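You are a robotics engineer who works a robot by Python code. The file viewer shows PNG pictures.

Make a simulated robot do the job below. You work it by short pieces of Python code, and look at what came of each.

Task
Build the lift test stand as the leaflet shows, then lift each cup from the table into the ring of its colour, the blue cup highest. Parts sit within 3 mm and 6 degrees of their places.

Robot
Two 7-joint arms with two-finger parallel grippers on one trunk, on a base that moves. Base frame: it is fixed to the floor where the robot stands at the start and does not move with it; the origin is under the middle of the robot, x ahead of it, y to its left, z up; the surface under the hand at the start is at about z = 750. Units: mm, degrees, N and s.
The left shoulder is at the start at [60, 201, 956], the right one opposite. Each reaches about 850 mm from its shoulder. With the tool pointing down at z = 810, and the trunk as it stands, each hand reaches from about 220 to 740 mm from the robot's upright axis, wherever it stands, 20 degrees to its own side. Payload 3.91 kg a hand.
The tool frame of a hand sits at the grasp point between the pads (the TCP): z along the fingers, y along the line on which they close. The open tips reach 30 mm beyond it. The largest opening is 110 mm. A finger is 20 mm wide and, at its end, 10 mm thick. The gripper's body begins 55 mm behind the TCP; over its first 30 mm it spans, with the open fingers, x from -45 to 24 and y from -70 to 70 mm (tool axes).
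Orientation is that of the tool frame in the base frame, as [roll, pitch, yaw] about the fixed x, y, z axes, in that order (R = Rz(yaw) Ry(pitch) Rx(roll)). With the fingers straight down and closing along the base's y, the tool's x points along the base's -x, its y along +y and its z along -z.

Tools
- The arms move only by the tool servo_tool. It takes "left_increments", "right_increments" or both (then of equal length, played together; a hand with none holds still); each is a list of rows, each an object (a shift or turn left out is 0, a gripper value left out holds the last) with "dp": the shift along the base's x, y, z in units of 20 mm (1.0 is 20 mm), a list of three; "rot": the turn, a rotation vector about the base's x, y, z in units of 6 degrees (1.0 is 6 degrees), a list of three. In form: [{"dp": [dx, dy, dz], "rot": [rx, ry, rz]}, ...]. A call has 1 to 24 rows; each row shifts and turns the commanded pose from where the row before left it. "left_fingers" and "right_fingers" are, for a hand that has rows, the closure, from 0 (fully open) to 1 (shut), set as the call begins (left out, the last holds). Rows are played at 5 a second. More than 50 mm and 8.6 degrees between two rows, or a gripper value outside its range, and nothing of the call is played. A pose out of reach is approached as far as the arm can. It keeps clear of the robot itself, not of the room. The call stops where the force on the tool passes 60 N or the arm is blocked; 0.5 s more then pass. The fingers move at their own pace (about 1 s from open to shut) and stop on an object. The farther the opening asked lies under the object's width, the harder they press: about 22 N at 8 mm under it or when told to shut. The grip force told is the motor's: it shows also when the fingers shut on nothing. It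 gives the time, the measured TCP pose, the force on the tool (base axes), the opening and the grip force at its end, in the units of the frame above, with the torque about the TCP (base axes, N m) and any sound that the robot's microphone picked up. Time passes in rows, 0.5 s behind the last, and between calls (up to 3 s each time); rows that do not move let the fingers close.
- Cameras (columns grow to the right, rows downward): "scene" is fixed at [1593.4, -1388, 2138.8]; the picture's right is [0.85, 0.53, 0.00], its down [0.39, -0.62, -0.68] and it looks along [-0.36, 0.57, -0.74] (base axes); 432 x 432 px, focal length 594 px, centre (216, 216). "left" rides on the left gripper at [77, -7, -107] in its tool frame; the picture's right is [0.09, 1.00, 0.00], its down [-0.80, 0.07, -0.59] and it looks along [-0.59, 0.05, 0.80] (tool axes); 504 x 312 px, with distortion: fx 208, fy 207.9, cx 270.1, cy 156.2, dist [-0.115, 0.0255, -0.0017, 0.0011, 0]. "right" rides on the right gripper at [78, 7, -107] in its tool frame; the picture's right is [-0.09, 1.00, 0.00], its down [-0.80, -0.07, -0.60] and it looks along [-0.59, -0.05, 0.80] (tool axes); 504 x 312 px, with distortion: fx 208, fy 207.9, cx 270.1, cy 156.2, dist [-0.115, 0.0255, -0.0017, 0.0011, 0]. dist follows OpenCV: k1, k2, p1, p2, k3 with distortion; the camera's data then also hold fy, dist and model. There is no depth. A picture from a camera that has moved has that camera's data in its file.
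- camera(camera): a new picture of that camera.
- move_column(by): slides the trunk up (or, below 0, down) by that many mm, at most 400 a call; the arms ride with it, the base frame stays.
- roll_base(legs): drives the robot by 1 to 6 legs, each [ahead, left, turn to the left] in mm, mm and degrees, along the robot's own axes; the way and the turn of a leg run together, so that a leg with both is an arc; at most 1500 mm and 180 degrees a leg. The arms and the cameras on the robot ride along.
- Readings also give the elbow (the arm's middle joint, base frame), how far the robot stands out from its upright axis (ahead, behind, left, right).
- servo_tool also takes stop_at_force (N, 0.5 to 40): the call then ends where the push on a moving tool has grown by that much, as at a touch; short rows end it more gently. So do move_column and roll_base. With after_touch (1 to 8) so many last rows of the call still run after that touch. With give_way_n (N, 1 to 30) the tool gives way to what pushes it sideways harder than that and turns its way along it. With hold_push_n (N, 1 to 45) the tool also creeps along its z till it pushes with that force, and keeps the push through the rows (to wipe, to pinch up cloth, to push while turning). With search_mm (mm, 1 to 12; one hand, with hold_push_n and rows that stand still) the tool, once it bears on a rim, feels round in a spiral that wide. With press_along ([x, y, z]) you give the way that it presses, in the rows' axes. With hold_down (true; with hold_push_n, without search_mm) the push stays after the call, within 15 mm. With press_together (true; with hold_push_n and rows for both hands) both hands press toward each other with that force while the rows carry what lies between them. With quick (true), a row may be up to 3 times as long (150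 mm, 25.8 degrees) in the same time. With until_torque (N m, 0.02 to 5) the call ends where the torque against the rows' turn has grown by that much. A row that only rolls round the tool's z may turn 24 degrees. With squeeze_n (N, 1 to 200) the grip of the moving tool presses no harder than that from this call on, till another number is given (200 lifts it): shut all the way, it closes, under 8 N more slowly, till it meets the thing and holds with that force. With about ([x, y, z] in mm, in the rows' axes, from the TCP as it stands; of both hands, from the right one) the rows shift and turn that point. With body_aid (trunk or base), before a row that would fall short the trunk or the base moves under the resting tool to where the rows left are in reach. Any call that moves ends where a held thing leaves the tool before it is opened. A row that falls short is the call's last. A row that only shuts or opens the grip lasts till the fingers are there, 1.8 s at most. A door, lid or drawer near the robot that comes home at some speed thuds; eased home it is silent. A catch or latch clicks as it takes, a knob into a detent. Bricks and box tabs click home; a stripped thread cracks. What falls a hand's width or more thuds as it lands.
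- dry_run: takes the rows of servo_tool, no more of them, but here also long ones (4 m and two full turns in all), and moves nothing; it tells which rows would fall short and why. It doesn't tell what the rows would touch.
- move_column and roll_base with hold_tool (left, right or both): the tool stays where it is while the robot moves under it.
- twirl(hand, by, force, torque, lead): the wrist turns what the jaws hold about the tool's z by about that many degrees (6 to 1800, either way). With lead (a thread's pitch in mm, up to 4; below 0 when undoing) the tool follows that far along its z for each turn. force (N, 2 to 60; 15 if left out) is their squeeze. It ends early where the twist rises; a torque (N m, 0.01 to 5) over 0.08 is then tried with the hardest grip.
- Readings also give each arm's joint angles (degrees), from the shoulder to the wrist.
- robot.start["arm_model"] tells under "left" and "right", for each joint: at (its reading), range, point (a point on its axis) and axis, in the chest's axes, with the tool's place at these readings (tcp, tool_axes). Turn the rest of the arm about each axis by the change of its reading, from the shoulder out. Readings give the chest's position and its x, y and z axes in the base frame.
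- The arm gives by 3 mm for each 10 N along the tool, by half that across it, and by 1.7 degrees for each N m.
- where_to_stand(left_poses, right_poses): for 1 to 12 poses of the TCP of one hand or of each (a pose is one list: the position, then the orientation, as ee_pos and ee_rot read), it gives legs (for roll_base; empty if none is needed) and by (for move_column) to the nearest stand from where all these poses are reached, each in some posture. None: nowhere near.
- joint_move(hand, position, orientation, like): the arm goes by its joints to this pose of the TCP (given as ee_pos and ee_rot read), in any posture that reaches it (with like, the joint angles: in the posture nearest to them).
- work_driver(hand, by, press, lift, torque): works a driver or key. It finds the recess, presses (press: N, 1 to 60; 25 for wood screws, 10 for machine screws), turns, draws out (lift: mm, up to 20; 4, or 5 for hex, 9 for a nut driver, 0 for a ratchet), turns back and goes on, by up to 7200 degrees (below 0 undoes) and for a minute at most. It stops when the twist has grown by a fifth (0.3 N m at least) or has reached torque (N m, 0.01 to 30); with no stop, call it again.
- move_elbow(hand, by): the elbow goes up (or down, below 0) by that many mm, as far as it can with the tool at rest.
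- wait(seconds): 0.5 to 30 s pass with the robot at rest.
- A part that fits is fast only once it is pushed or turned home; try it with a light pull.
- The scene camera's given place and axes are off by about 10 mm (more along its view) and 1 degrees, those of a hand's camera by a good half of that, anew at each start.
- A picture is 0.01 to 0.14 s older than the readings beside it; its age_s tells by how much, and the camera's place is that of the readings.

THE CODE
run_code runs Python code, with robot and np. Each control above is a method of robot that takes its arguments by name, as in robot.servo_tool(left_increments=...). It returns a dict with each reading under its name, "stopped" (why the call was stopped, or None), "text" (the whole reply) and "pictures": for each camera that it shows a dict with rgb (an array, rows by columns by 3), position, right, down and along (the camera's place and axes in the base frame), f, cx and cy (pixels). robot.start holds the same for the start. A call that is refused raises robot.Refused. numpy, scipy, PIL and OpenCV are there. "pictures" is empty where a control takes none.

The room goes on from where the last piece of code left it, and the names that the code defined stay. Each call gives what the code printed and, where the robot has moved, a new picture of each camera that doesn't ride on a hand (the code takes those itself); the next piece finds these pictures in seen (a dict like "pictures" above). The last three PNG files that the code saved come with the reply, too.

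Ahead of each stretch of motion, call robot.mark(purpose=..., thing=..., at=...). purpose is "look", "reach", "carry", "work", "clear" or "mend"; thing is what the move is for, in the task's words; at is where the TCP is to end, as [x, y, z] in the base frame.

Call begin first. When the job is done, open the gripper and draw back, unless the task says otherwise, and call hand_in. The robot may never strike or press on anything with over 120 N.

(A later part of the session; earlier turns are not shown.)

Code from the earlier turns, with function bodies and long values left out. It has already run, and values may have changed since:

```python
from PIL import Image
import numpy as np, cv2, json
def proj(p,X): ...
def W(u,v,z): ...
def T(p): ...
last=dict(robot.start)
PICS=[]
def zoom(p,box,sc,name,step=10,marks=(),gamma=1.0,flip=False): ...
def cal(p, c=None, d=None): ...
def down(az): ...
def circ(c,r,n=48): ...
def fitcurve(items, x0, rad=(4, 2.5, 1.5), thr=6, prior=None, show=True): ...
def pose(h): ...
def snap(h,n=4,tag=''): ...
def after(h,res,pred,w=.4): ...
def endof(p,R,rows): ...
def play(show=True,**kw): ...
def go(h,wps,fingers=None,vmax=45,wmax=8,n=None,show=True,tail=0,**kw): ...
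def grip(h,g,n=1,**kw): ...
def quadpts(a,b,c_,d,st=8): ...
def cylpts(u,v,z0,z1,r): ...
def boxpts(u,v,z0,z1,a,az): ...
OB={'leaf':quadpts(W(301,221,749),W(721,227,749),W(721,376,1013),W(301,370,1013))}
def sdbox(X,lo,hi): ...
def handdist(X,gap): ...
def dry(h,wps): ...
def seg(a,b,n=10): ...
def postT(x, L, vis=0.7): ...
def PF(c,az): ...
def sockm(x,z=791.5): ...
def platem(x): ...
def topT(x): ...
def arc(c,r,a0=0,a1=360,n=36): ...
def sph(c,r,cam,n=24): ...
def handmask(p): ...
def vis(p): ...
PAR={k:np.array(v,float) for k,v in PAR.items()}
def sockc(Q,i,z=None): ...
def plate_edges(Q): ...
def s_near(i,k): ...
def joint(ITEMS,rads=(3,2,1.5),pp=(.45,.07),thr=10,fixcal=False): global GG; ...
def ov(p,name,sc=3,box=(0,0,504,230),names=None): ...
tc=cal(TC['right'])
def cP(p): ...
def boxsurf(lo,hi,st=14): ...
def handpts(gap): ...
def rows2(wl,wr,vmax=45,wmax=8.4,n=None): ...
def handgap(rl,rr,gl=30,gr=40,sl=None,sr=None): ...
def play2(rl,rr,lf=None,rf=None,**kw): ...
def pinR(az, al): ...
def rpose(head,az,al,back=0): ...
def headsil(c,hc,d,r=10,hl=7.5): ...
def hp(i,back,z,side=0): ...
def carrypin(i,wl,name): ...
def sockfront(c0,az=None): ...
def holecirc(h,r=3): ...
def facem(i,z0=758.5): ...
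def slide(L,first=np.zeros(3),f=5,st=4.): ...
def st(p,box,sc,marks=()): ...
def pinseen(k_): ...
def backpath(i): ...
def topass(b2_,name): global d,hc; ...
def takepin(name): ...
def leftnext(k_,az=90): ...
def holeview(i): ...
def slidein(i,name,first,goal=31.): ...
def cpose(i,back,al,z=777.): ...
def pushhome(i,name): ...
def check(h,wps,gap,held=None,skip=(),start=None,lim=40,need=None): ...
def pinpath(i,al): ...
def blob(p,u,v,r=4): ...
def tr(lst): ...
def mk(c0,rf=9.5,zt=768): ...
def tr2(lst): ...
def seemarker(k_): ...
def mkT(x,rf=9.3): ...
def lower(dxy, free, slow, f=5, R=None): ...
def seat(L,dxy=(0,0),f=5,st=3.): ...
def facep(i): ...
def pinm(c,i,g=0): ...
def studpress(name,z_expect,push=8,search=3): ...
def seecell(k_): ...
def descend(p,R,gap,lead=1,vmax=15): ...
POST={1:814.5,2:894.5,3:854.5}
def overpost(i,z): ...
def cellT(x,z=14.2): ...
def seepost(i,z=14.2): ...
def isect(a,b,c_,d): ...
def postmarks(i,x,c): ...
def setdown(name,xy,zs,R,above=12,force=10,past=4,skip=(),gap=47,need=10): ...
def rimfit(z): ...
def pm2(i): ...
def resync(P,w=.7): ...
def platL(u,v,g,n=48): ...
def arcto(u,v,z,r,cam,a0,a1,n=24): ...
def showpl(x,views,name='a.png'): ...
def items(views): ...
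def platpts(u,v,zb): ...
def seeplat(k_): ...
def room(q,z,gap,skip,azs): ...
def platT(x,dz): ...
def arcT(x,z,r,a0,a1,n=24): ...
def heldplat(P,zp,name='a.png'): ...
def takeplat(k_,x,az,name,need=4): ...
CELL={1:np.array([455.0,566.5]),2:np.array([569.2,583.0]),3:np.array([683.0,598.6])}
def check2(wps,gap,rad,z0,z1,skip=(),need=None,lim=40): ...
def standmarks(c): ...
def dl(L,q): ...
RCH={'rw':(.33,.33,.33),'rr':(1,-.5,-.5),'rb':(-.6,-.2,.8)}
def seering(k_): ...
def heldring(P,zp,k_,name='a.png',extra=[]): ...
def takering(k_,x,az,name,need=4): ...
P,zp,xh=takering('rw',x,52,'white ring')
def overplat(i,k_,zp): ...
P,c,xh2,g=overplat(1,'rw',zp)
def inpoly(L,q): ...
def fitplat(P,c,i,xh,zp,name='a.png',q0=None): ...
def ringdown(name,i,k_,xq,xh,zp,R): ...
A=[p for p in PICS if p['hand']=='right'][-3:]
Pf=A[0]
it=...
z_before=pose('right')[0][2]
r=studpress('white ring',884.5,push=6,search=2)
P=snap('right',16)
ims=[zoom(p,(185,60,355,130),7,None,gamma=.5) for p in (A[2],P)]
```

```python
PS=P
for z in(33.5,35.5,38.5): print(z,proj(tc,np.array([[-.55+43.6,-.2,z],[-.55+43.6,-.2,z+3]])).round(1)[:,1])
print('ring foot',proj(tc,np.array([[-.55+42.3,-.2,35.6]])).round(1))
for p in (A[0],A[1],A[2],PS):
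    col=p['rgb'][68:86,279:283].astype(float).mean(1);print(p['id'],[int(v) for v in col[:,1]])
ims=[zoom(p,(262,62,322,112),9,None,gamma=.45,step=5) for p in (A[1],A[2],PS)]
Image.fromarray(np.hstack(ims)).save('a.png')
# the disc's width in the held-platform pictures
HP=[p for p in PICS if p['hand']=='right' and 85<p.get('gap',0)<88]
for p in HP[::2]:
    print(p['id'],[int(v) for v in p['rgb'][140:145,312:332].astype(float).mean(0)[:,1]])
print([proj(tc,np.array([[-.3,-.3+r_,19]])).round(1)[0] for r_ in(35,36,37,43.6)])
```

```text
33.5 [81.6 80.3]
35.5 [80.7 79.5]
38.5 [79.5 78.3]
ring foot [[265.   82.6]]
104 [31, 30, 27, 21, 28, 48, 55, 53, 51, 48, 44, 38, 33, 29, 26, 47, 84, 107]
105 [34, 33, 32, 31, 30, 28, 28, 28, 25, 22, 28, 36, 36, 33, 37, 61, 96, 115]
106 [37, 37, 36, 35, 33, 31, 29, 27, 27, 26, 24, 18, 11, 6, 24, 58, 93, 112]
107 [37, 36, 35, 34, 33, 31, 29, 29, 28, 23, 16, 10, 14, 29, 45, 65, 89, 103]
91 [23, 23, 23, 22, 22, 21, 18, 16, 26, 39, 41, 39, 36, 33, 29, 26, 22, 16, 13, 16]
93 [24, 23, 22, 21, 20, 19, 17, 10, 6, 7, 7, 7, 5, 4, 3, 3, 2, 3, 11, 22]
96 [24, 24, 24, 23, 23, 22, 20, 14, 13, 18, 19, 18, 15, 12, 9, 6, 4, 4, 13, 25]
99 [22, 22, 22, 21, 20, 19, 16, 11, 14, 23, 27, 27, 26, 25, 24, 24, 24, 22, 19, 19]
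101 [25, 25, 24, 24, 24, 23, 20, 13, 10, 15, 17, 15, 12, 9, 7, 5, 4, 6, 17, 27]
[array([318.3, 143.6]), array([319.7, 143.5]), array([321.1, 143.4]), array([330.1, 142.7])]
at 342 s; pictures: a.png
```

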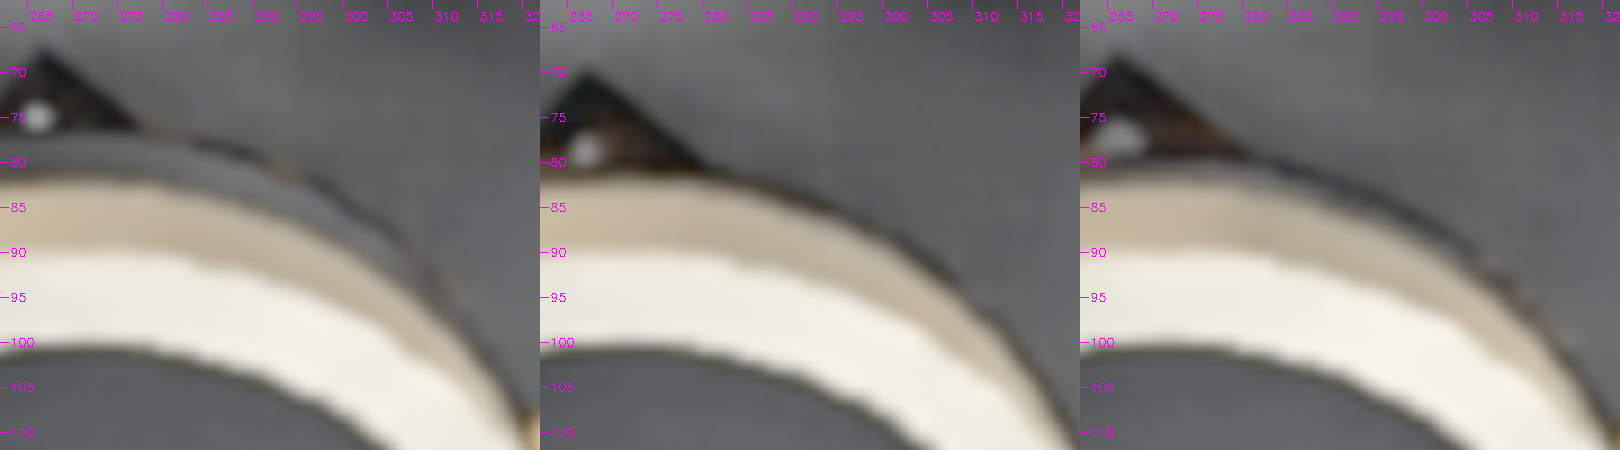

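```python
p0,R0=pose('right')
robot.mark(purpose='clear',thing='white ring',at=(p0+[0,0,45]).tolist())
grip('right',96)
P=snap('right',16);c=resync(P,.4)
def ringpose(P,k_,z0,name=None,free=True):
    def Lf(x,r_,a0,a1,n):
        L=arcT(x,0,r_,a0,a1,n);L[:,2]=x[2]+x[3]*(L[:,0]-x[0])+x[4]*(L[:,1]-x[1]);return [L]
    it=[(P,tc,(lambda x:Lf(x,42.42,115,245,24)),1,RCH[k_],None),(P,tc,(lambda x:Lf(x,42.42,-65,65,24)),1,RCH[k_],None),(P,tc,(lambda x:Lf(x,36.19,0,350,60)),-1,RCH[k_],None)]
    x=fitcurve(it,[0,0,z0,0,0],rad=(2.5,1.5,1.2),thr=5,show=False);print('centre',x[:3].round(2),'tilt deg',np.degrees(x[3:]).round(2));return x
ringpose(PS,'rw',19);ringpose(P,'rw',19)
ims=[zoom(p,(185,65,355,200),4.5,None,gamma=.5) for p in (PS,P)]
Image.fromarray(np.hstack(ims)).save('a.png');print(T(pose('right')[0]))
```

```text
off [-2.1  0.5 -0.7]t 342.9 stopped: None
  right [833.5, 23.2, 886.4] [179.7, -0.2, 31.3] uvz [451.5 565.8 886.4] F [-1.2, 0.6, -0.2] M [0.03, 0.03, -0.03] gap 95.5 g 0.1 
    q [-61.0, -49.9, -111.1, 95.4, -67.1, 59.0, 8.1] elb [ 590.  795. 1255.]
  | right joints allow a turn about the tool's z of: [180.0, -180.0]
  | stops so far: 1
centre [-0.36 -0.15 18.54] tilt deg [-0.57  0.42]
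centre [ 0.59  0.72 18.3 ] tilt deg [0.09 0.46]
[452.99788891 565.86604063 886.25400525]
at 343 s; pictures: scene, a.png
```

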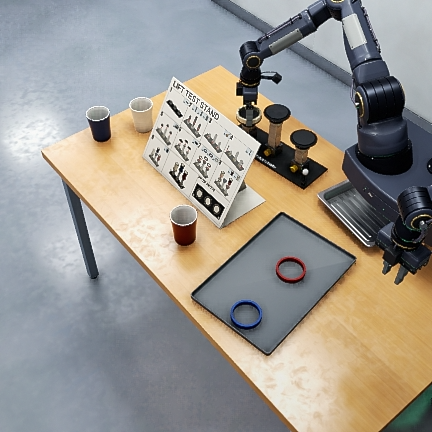

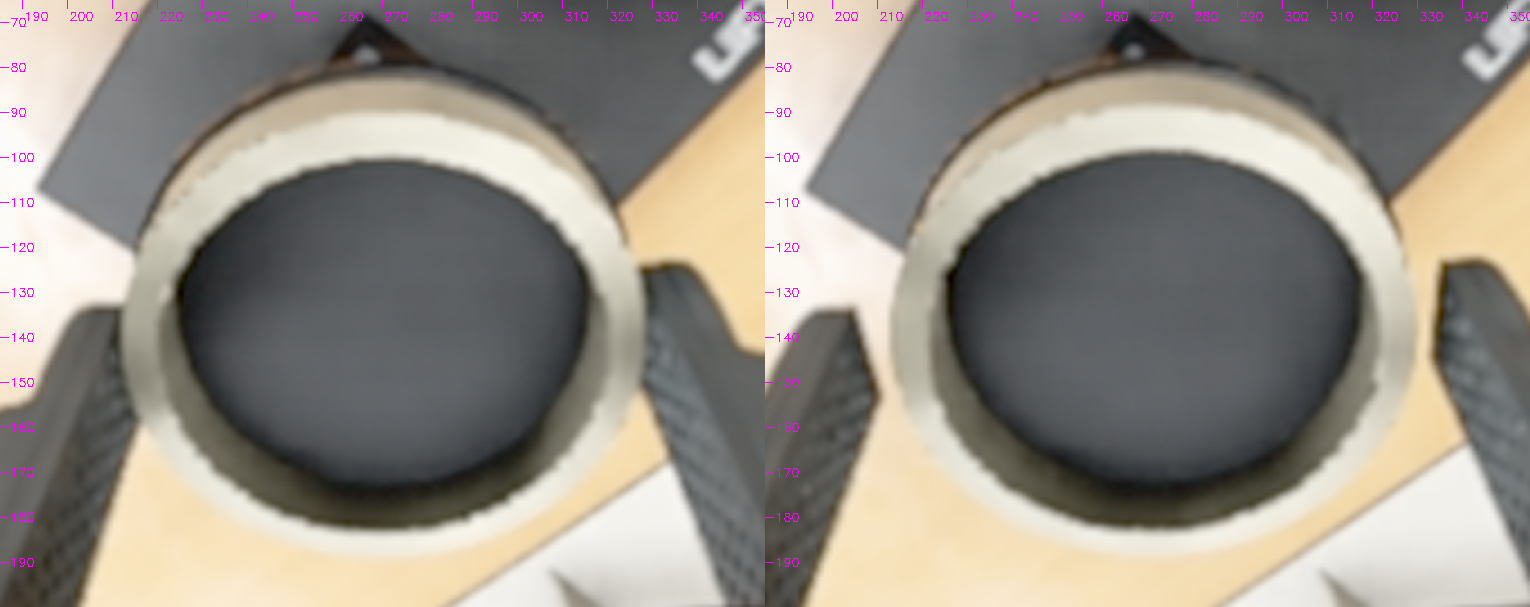

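```python
FL={i:POST[i]+21.8+14.8 for i in(1,2,3)}
def ringpts(u,v,z0): return np.concatenate([circ(W(u,v,z0+dz),r_,60) for dz in(4,10,16) for r_ in(36.2,42.4)])
OB['ring1']=ringpts(*CELL[1],FL[1])
p0,R0=pose('right');R=down(52)
hov=W(*PAR['rr'],848)
wps=[(p0+[0,0,50],R0),(W(458,566,995),R),(W(700,550,995),R),(W(860,440,940),R),(hov,R)]
check('right',wps,96,skip=('cell1','post1','plat1','ring1'),need=14);assert dry('right',wps)
robot.mark(purpose='reach',thing='red ring',at=W(*PAR['rr'],788).tolist())
r=go('right',wps)
P,x=seering('rr')
```

```text
clearance {('plat2', 'body'): (21, [453.0, 566.0, 886.0]), ('plat2', 'fing'): (30, [579.0, 558.0, 995.0])}
dry: every row is in reach
  off [ 0.   0.9 -1.5]t 347.7 stopped: None
  right [1233.9, -412.9, 846.5] [-179.7, 0.2, 33.9] uvz [973.8 287.  846.5] F [-0.5, -0.1, 0.9] M [0.01, -0.01, 0.02] gap 95.5 g 0.0 
    q [-30.5, 60.1, -26.5, 104.1, 7.5, 24.4, 45.0] elb [ 956.  414. 1337.]
  | right joints allow a turn about the tool's z of: [170.0, -270.0]
  | stops so far: 1
fit [974.89 286.43  42.56  36.36] n [40, 30] med 0.07
model [974.1 286.1] tcp [974.2 286.4 846.8]
at 348 s; pictures: scene, a.png
```

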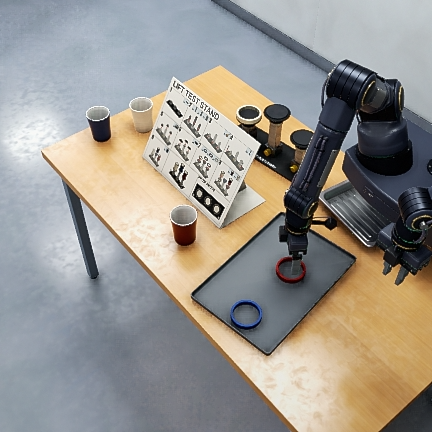

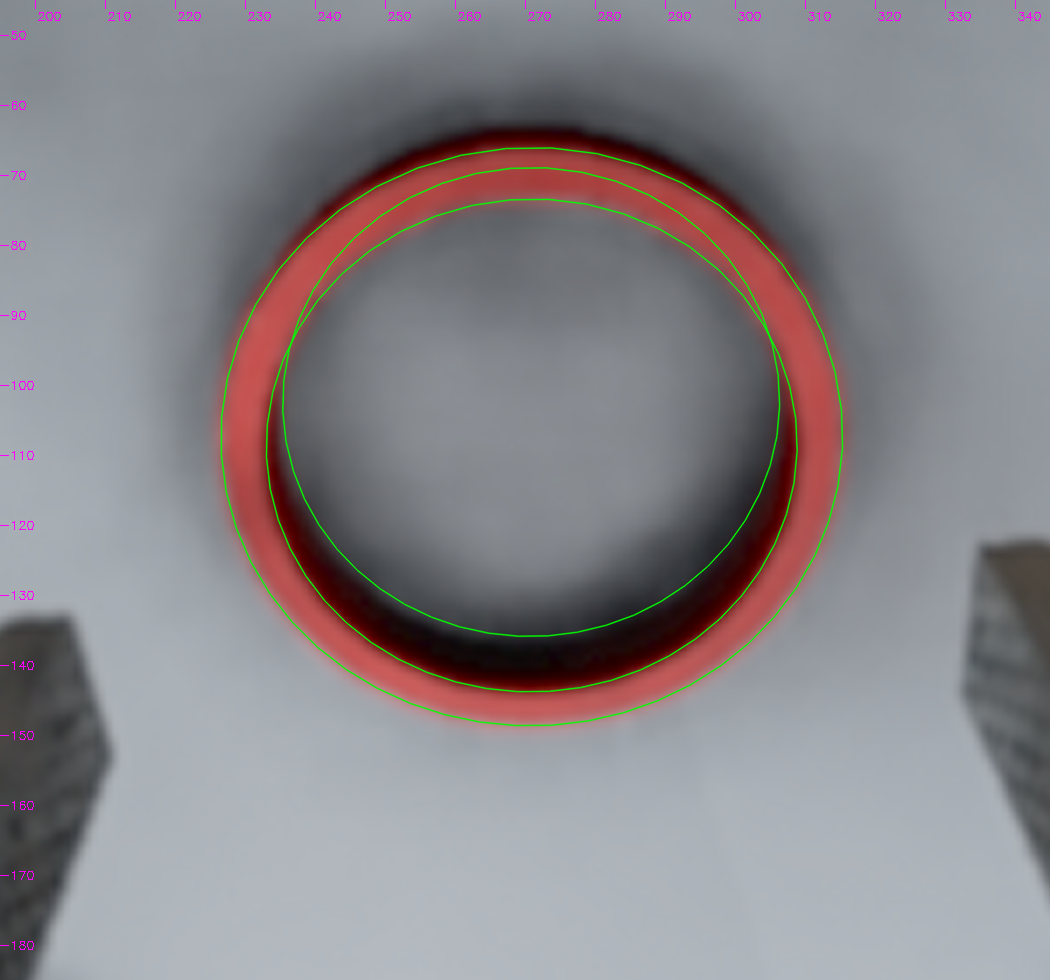

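```python
P,zp,xh=takering('rr',x,52,'red ring')
assert 82<last['right_finger_gap']<85 and np.abs(xh[:2]).max()<2
p0,R0=pose('right');R=down(52)
zs=FL[3]+zp-752
hov=W(*CELL[3],zs+28)
wps=[(p0+[0,0,50],R0),(W(830,470,965),R),(W(715,572,972),R),(hov,R)]
check2(wps,84,42.5,19,36,skip=('tray','rb','cell3','plat3'),need=20);assert dry('right',wps+[(W(*CELL[3],zs-4),R)])
robot.mark(purpose='carry',thing='red ring',at=W(*CELL[3],zs).tolist())
r=go('right',wps,vmax=40)
P,c,xh2,g=overplat(3,'rr',zp)
xq=fitplat(P,c,3,xh2,zp)
```

```text
clearance {}
dry: every row is in reach
  off [-0.9 -0.7 -0.6]t 349.3 stopped: None
  right [1233.8, -414.5, 786.9] [-179.8, 0.1, 32.9] uvz [974.2 285.5 786.9] F [1.6, 0.7, -0.4] M [0.02, -0.01, 0.02] gap 95.5 g 0.0 
    q [-26.0, 68.7, -23.9, 100.7, 8.9, 18.1, 44.6] elb [ 962.  387. 1287.]
  | right joints allow a turn about the tool's z of: [170.0, -280.0]
  | stops so far: 1
  off [-0.9 -0.1  0. ]t 350.4 stopped: None
  right [1233.6, -414.1, 787.4] [180.0, 0.0, 32.9] uvz [973.9 285.8 787.4] F [1.0, 0.0, 1.1] M [0.02, 0.03, -0.03] gap 83.6 g 21.7 
    q [-25.8, 68.5, -23.8, 100.9, 8.9, 18.0, 44.4] elb [ 963.  382. 1288.]
  | right joints allow a turn about the tool's z of: [170.0, -280.0]
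  | stops so far: 1
[973.97569894 286.40610793 787.39831959]
fit [ 0.67 -0.27 42.54 36.25] n [24, 24, 46] med 0.07
clearance {('plat2', 'fing'): (34, [683.0, 599.0, 954.0])}
held {'plat2': (29, [683.0, 599.0, 954.0])}
dry: every row is in reach
  off [-1.   0.7  0.5]t 354.4 stopped: None
  right [1061.8, -21.9, 955.0] [179.9, -0.3, 32.6] uvz [681.9 598.9 955. ] F [-1.3, 0.1, -0.3] M [-0.04, -0.01, -0.03] gap 83.6 g 22.2 
    q [-24.6, -28.7, -77.4, 142.7, -63.2, 45.0, 30.2] elb [ 711.  818. 1382.]
  | right joints allow a turn about the tool's z of: [180.0, -210.0]
  | stops so far: 1
[682.08959812 598.23919296 954.33256551] [681.93362956 598.04773956 954.18031152]
fit [ 0.37 -0.42 42.24 36.34] n [23, 17, 38] med 0.2
fit [681.99 598.23  43.47] n [38] med 0.08
platform in tool [-0.24 -0.12 63.23] tilt [-2.7e-03 -8.0e-04  1.0e+00]
at 354 s; pictures: scene, b.png, a.png
```

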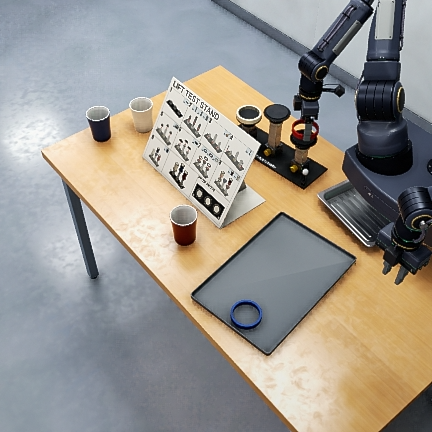

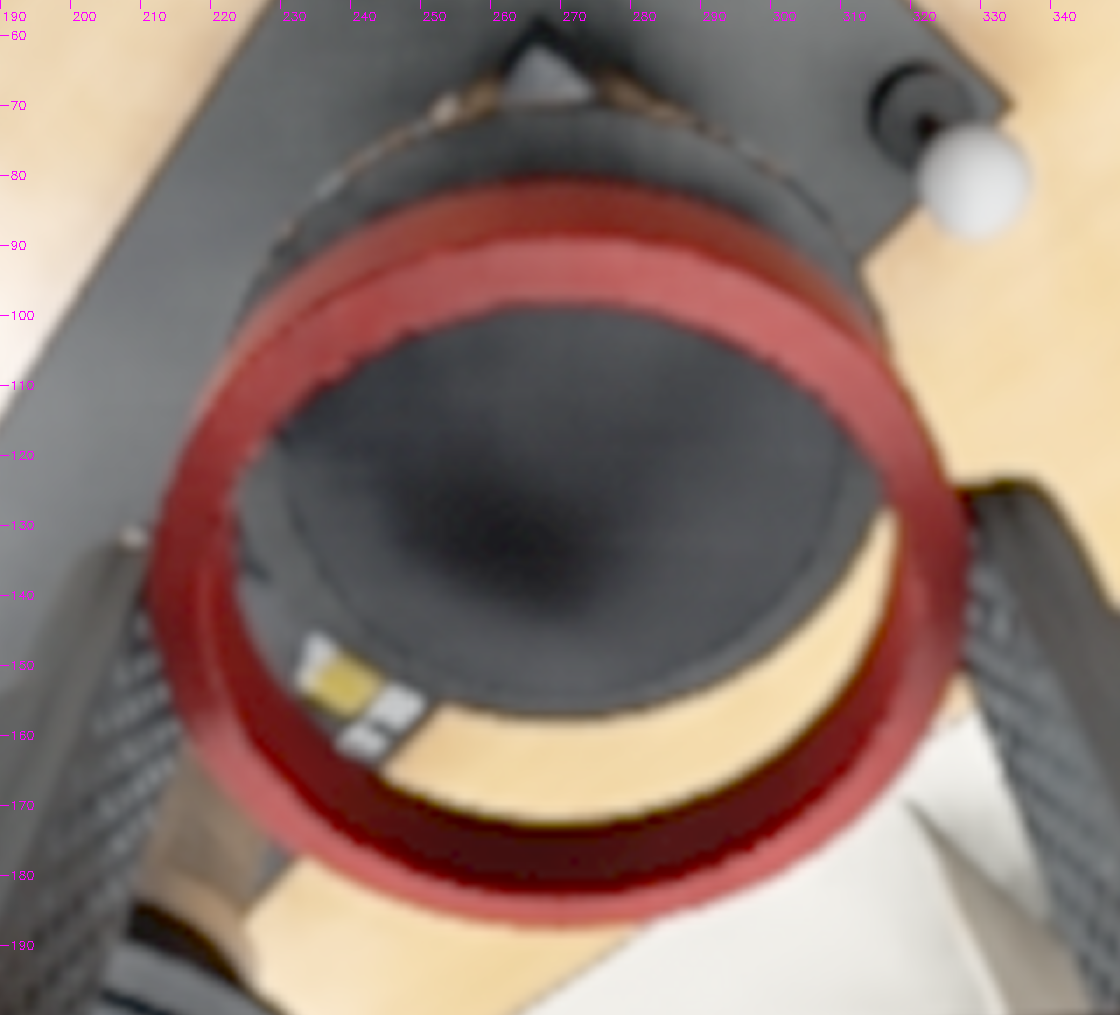

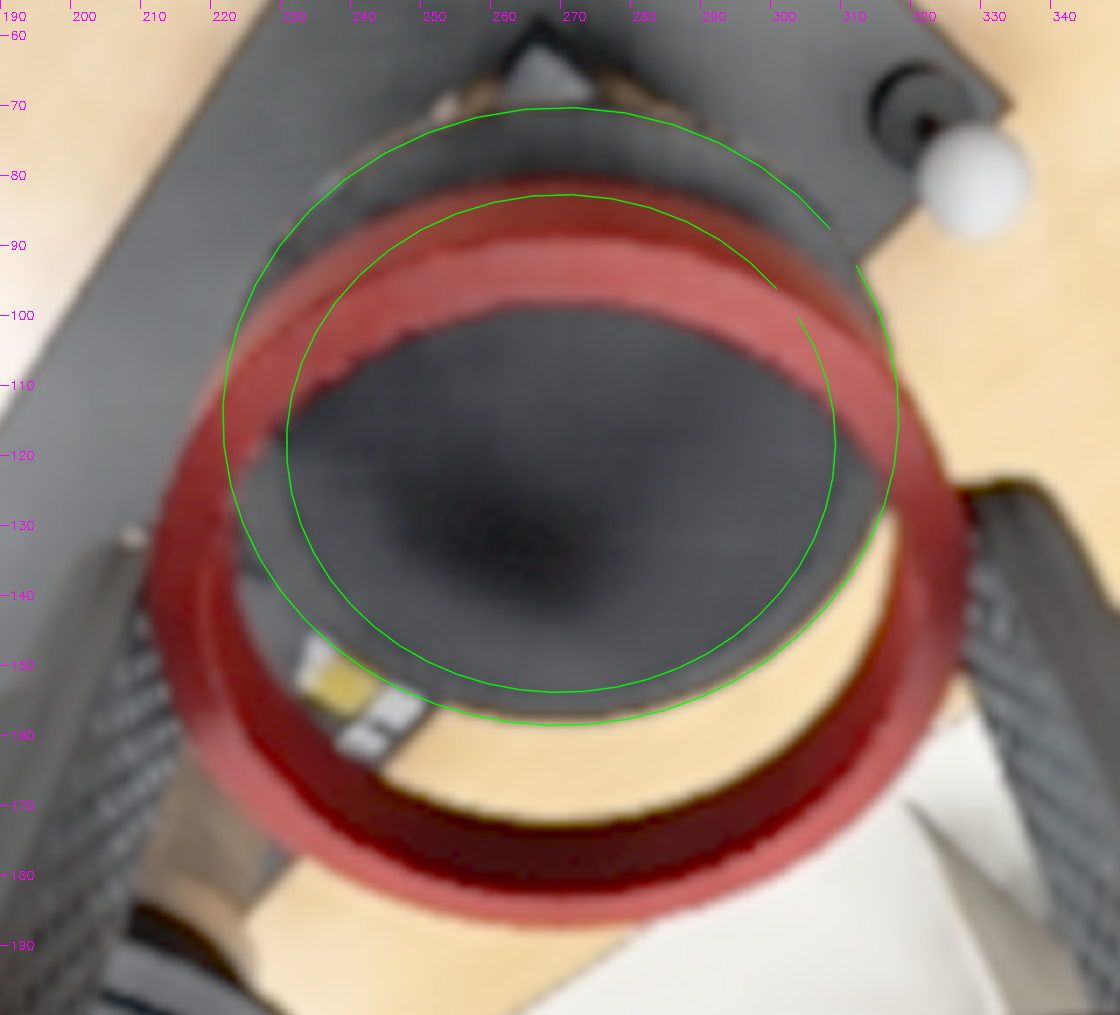

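```python
def ringdown(name,i,k_,xq,xh,zp,R):
    zs=FL[i]+zp-752
    p1=W(xq[0],xq[1],zs+8)-R.apply([xh[0],xh[1],0])
    check('right',[(p1,R),(p1-[0,0,10],R)],84,skip=('plat%d'%i,'cell%d'%i,'post%d'%i),need=10,lim=30)
    robot.mark(purpose='carry',thing=name,at=(p1-[0,0,8]).tolist())
    r_=go('right',[(p1,R)],vmax=14);assert not r_['stopped']
    r_=play(right_increments=[{'dp':[0,0,-3/20]}]*4,stop_at_force=6)
    P=snap('right',16);resync(P,.4);print('z',r_['right_ee_pos'][2],pose('right')[0][2].round(1),P['raw'][0][2].round(1),'expected',round(zs,1))
    heldring(P,zp,k_);return r_,P
xhm=(xh+xh2)/2
r,PS=ringdown('red ring',3,'rr',xq,xhm,zp,down(52))
```

```text
clearance {('plat2', 'fing'): (29, [682.0, 598.0, 929.0])}
  off [2.4 1.2 0.9]t 355.2 stopped: None
  right [1063.8, -21.9, 935.4] [180.0, 0.2, 32.5] uvz [683.8 599.6 935.4] F [0.5, -0.1, 0.2] M [0.0, 0.03, 0.03] gap 83.6 g 21.3 
    q [-32.2, -26.7, -88.6, 143.5, -69.0, 39.1, 34.2] elb [ 699.  798. 1381.]
  | right joints allow a turn about the tool's z of: [170.0, -210.0]
  | stops so far: 1
  off [-0.  -0.3  3.7]t 356.7 stopped: stopped in row 4 (right hand): the force on the tool changed by as much as was asked; the commanded pose now lies on the row's line, as far along as the tool got
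  right [1062.0, -23.1, 926.4] [180.0, 0.3, 32.6] uvz [682.5 597.8 926.4] F [0.3, -1.0, -0.5] M [0.02, 0.0, 0.01] gap 83.6 g 22.6 
    q [-36.9, -26.8, -94.1, 143.5, -72.4, 37.6, 37.0] elb [ 691.  792. 1378.]
  | right joints allow a turn about the tool's z of: [160.0, -210.0]
  | stops so far: 1
  | stopped in row 4 (right hand): the force on the tool changed by as much as was asked; the commanded pose now lies on the row's line, as far along as the tool got
z 926.4 926.1 925.9 expected 926.5
fit [ 0.45 -0.39 42.33 36.19] n [19, 15, 48] med 0.19
at 357 s; pictures: scene, a.png
```

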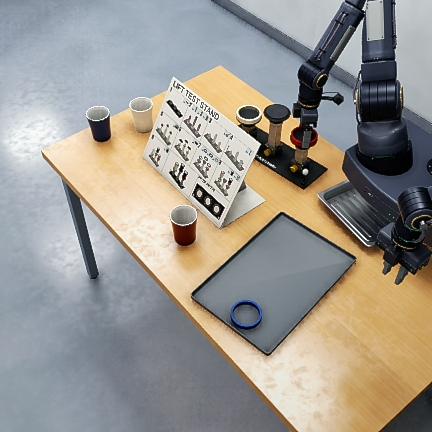

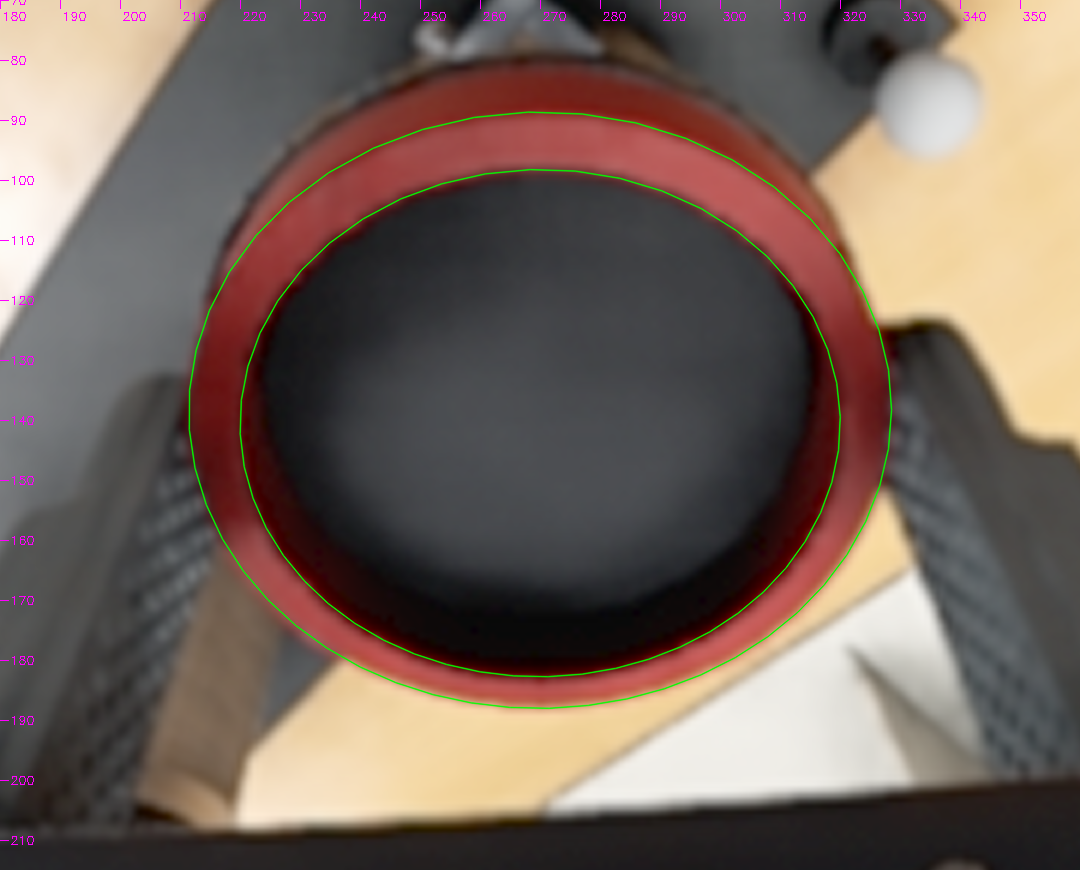

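```python
p0,R0=pose('right')
robot.mark(purpose='clear',thing='red ring',at=(p0+[0,0,50]).tolist())
grip('right',96)
P=snap('right',16);c=resync(P,.4)
a=ringpose(PS,'rr',19);b=ringpose(P,'rr',19)
ims=[zoom(p,(185,65,355,200),4.5,None,gamma=.5) for p in (PS,P)]
Image.fromarray(np.hstack(ims)).save('b.png')
assert np.degrees(np.abs(b[3:]-a[3:])).max()<1.5
OB['ring3']=ringpts(*CELL[3],FL[3])
p0,R0=pose('right');R=down(66)
hov=W(*PAR['rb'],848)
wps=[(p0+[0,0,50],R0),(W(830,460,965),down(57)),(hov,R)]
check('right',wps,96,skip=('cell3','post3','plat3','ring3'),need=14);assert dry('right',wps)
robot.mark(purpose='reach',thing='blue ring',at=W(*PAR['rb'],788).tolist())
r=go('right',wps)
P,x=seering('rb')
```

```text
off [ 0.9  1.3 -0.2]t 357.2 stopped: None
  right [1063.4, -22.3, 925.9] [180.0, 0.2, 32.6] uvz [683.5 599.  925.9] F [-0.1, -0.2, -0.5] M [-0.01, 0.0, 0.0] gap 96.0 g 0.0 
    q [-36.9, -26.9, -94.4, 143.5, -72.5, 37.6, 36.9] elb [ 687.  791. 1378.]
  | right joints allow a turn about the tool's z of: [160.0, -210.0]
  | stops so far: 1
centre [ 0.36 -0.35 19.12] tilt deg [0.02 0.1 ]
centre [ 0.03  0.19 18.81] tilt deg [-0.32  0.07]
clearance {('plat2', 'fing'): (29, [683.0, 598.0, 926.0])}
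dry: every row is in reach
  off [-0.4 -2.2  0.4]t 361.9 stopped: None
  right [1201.1, -613.2, 848.4] [-179.8, -0.2, 46.5] uvz [1009.2   87.2  848.4] F [0.1, 0.4, 0.2] M [0.01, -0.01, -0.02] gap 96.0 g 0.1 
    q [-18.9, 80.7, -24.0, 46.0, 4.8, 59.4, 35.0] elb [ 959.  356. 1216.]
  | right joints allow a turn about the tool's z of: [150.0, -220.0]
  | stops so far: 1
fit [1010.19   90.09   42.38   36.22] n [40, 30] med 0.07
model [1008.9   89.4] tcp [1009.5   88.3  848.1]
at 362 s; pictures: scene, b.png, a.png
```

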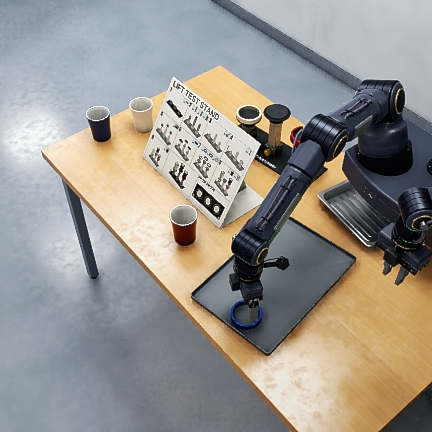

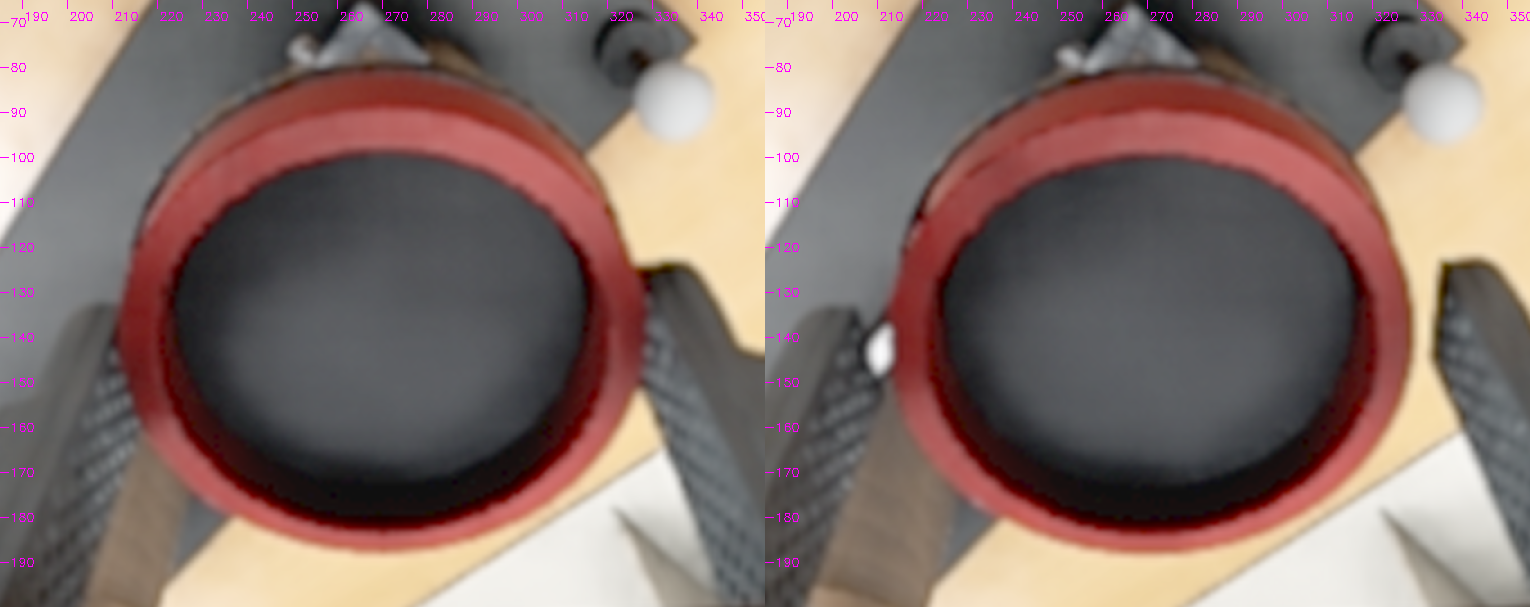

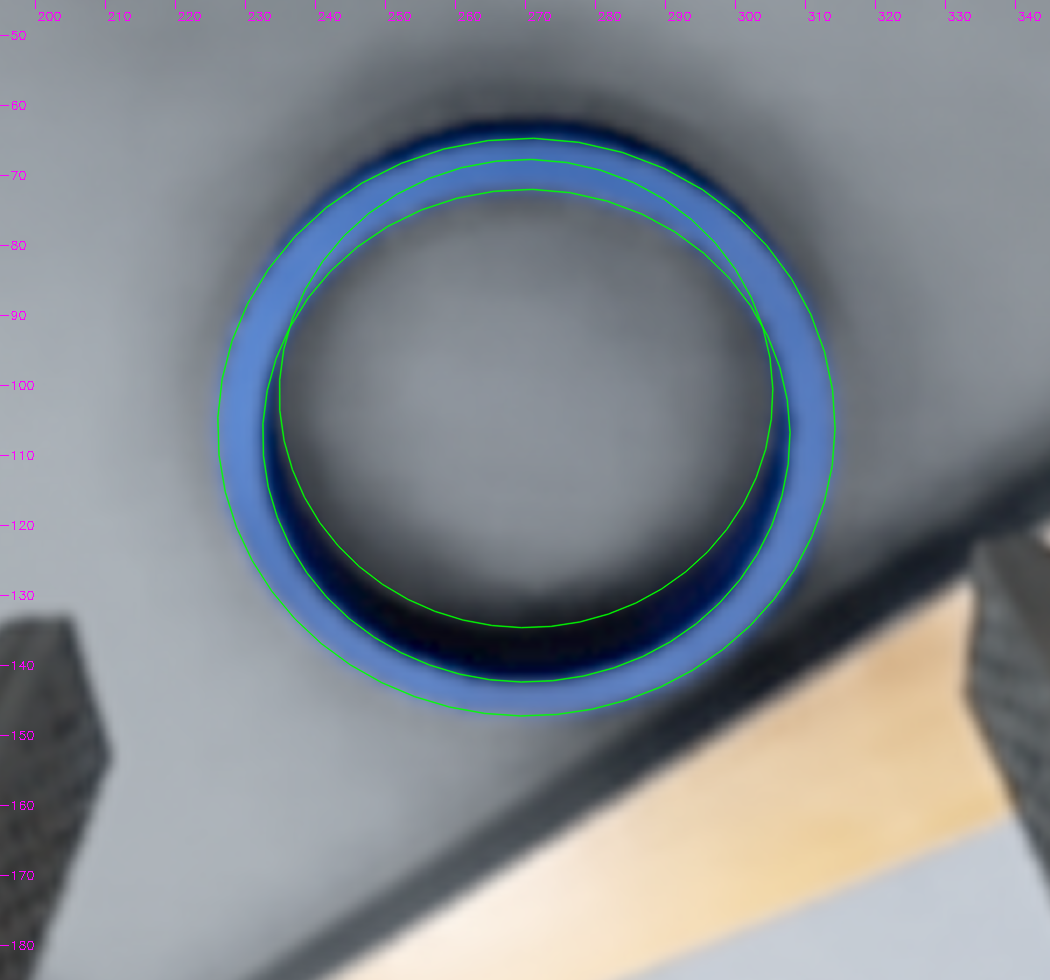

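```python
P,zp,xh=takering('rb',x,66,'blue ring')
assert 82<last['right_finger_gap']<85 and np.abs(xh[:2]).max()<2
p0,R0=pose('right');R=down(66)
zs=FL[2]+zp-752.3
hov=W(*CELL[2],zs+28)
wps=[(p0+[0,0,50],R0),(W(850,450,975),R),(W(720,555,1008),R),(W(610,578,1008),R),(hov,R)]
check2(wps,84,42.5,19,36,skip=('tray','cell2','plat2'),need=20);assert dry('right',wps+[(W(*CELL[2],zs-4),R)])
robot.mark(purpose='carry',thing='blue ring',at=W(*CELL[2],zs).tolist())
r=go('right',wps,vmax=40)
P,c,xh2,g=overplat(2,'rb',zp)
xq=fitplat(P,c,2,xh2,zp)
zoom(P,(0,0,504,312),2.5,'c.png',gamma=.7,step=50)
```

```text
clearance {('tray', 'fing'): (13, [1010.0, 90.0, 792.0])}
dry: every row is in reach
  off [-1.2  0.3  0.9]t 363.6 stopped: None
  right [1201.8, -610.4, 788.4] [179.9, -0.1, 47.1] uvz [1009.    90.   788.4] F [0.5, -1.2, 0.2] M [0.01, 0.0, -0.06] gap 96.0 g 0.0 
    q [-16.2, 87.5, -23.3, 42.6, 4.9, 55.2, 34.5] elb [ 960.  344. 1172.]
  | right joints allow a turn about the tool's z of: [150.0, -220.0]
  | stops so far: 1
  off [-0.7 -0.2  1. ]t 365.2 stopped: None
  right [1202.0, -610.9, 788.7] [180.0, -0.1, 47.1] uvz [1009.3   89.6  788.7] F [-1.0, 0.3, 2.8] M [0.04, -0.07, 0.04] gap 83.9 g 21.5 
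    q [-16.2, 87.7, -23.3, 42.2, 4.9, 55.5, 34.6] elb [ 960.  346. 1173.]
  | right joints allow a turn about the tool's z of: [150.0, -220.0]
  | stops so far: 1
[1010.24044132   89.49732482  787.96300369]
fit [-0.59 -0.26 42.51 36.24] n [24, 24, 44] med 0.18
clearance {}
held {}
dry: every row is in reach
  off [-0.6  2.6 -1.2]t 370.6 stopped: None
  right [949.6, 3.0, 993.6] [179.8, 0.0, 46.7] uvz [567.8 585.2 993.6] F [-0.5, 0.3, -0.9] M [-0.02, -0.01, -0.02] gap 83.9 g 22.5 
    q [-34.2, -40.6, -78.5, 119.6, -60.4, 66.4, 2.5] elb [ 675.  850. 1325.]
  | right joints allow a turn about the tool's z of: [210.0, -180.0]
  | stops so far: 1
[568.85469508 584.23567153 994.70695162] [568.97305776 584.33032731 994.88867924]
fit [-0.63 -0.24 42.29 36.18] n [24, 23, 39] med 0.17
fit [569.18 582.53  43.5 ] n [43] med 0.09
platform in tool [-1.42  0.75 63.61] tilt [ 2.0e-04 -3.7e-03  1.0e+00]
at 371 s; pictures: scene, b.png, a.png, c.png
```

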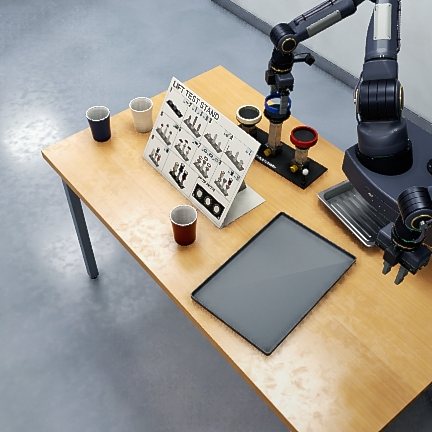

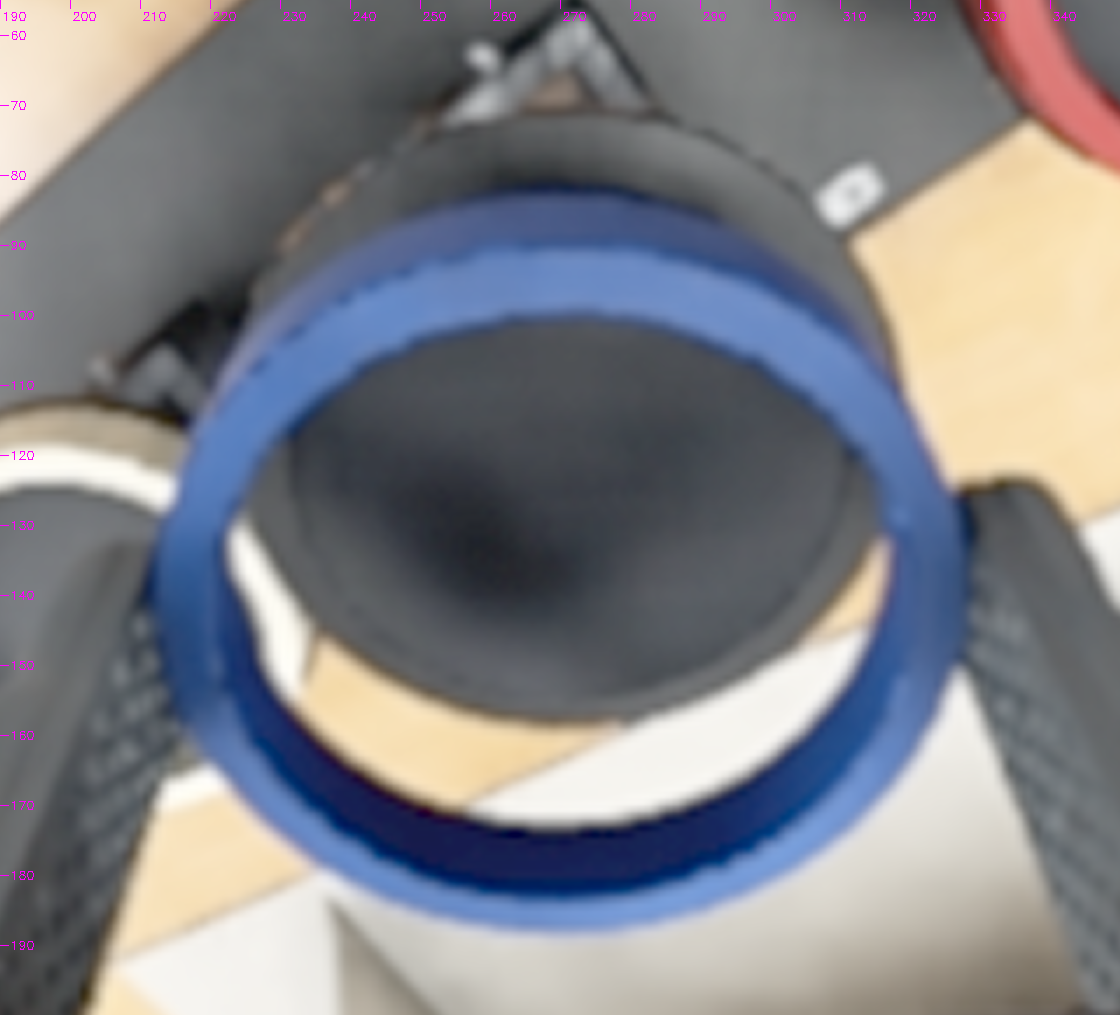

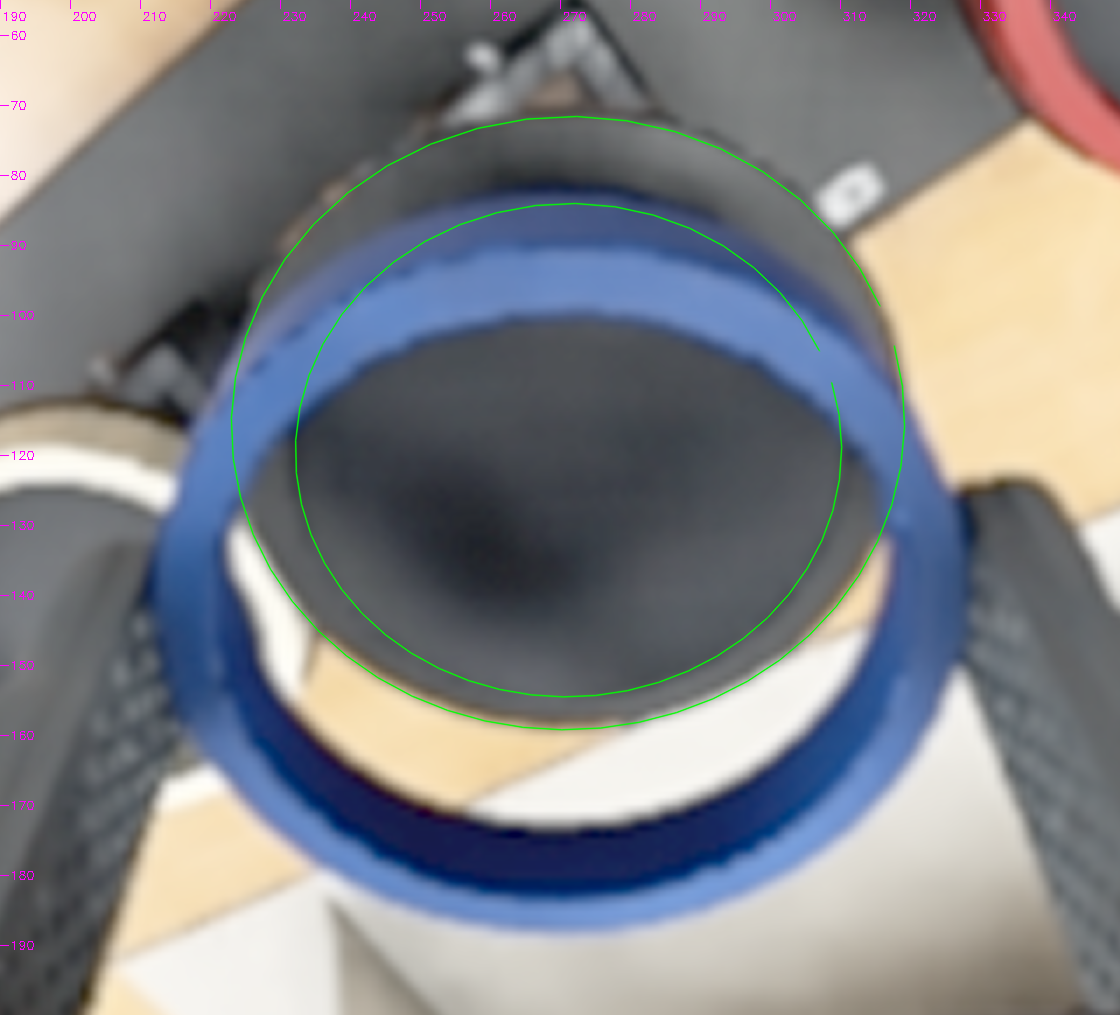

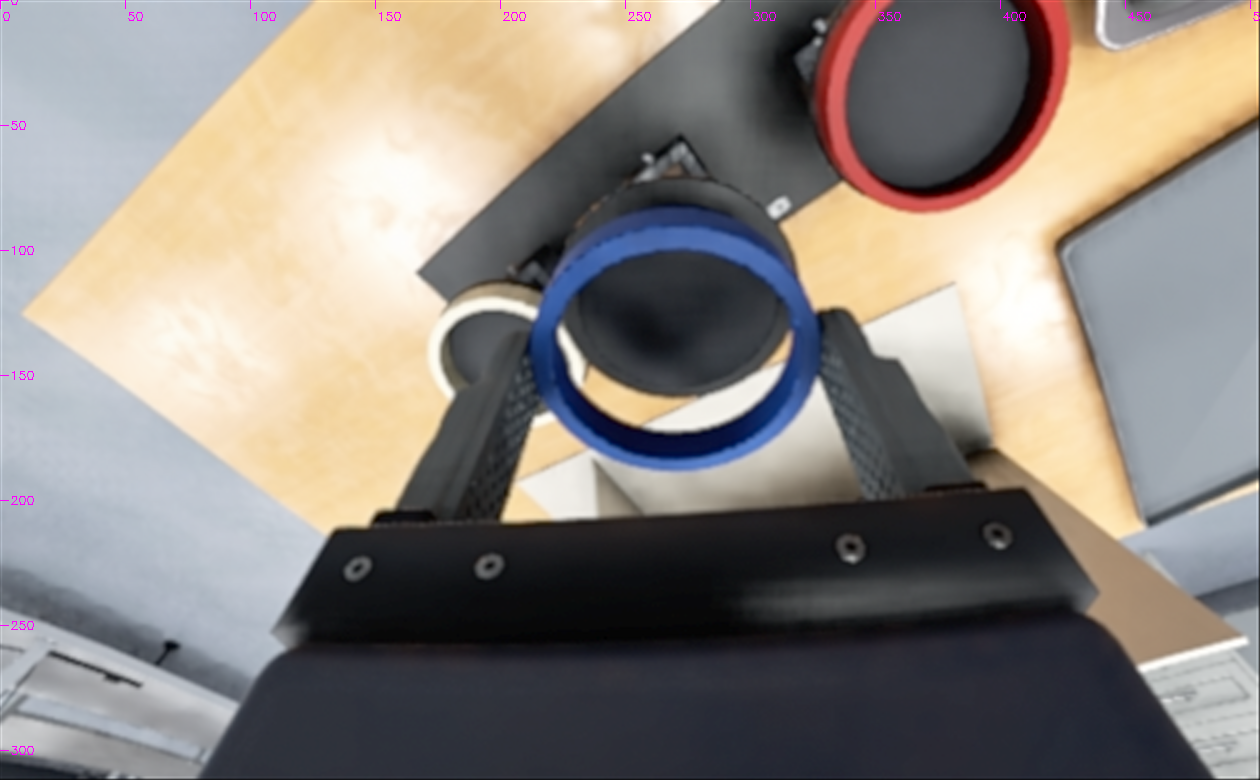

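```python
PH=P
xhm=(xh+xh2)/2
r,PS=ringdown('blue ring',2,'rb',xq,xhm,zp,down(66))
```

```text
clearance {}
  off [-1.8 -0.2 -0.4]t 371.4 stopped: None
  right [948.9, 0.1, 974.7] [179.8, 0.0, 46.7] uvz [568.1 582.2 974.7] F [0.8, 0.3, 0.2] M [-0.02, -0.01, 0.01] gap 83.9 g 22.4 
    q [-37.2, -41.0, -83.2, 120.5, -63.1, 63.5, 4.3] elb [ 666.  849. 1319.]
  | right joints allow a turn about the tool's z of: [200.0, -180.0]
  | stops so far: 1
  off [0.9 0.9 4.5]t 372.9 stopped: stopped in row 4 (right hand): the force on the tool changed by as much as was asked; the commanded pose now lies on the row's line, as far along as the tool got
  right [951.1, 1.1, 967.5] [179.8, 0.0, 46.7] uvz [569.8 583.9 967.5] F [-0.2, -0.1, 0.5] M [0.0, -0.03, 0.0] gap 83.9 g 22.2 
    q [-38.1, -41.3, -85.0, 120.8, -64.2, 62.4, 4.7] elb [ 663.  848. 1319.]
  | right joints allow a turn about the tool's z of: [200.0, -180.0]
  | stops so far: 1
  | stopped in row 4 (right hand): the force on the tool changed by as much as was asked; the commanded pose now lies on the row's line, as far along as the tool got
z 967.5 967.5 967.5 expected 967.1
fit [-0.53 -0.24 42.21 36.05] n [24, 23, 46] med 0.19
at 373 s; pictures: scene, a.png
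```

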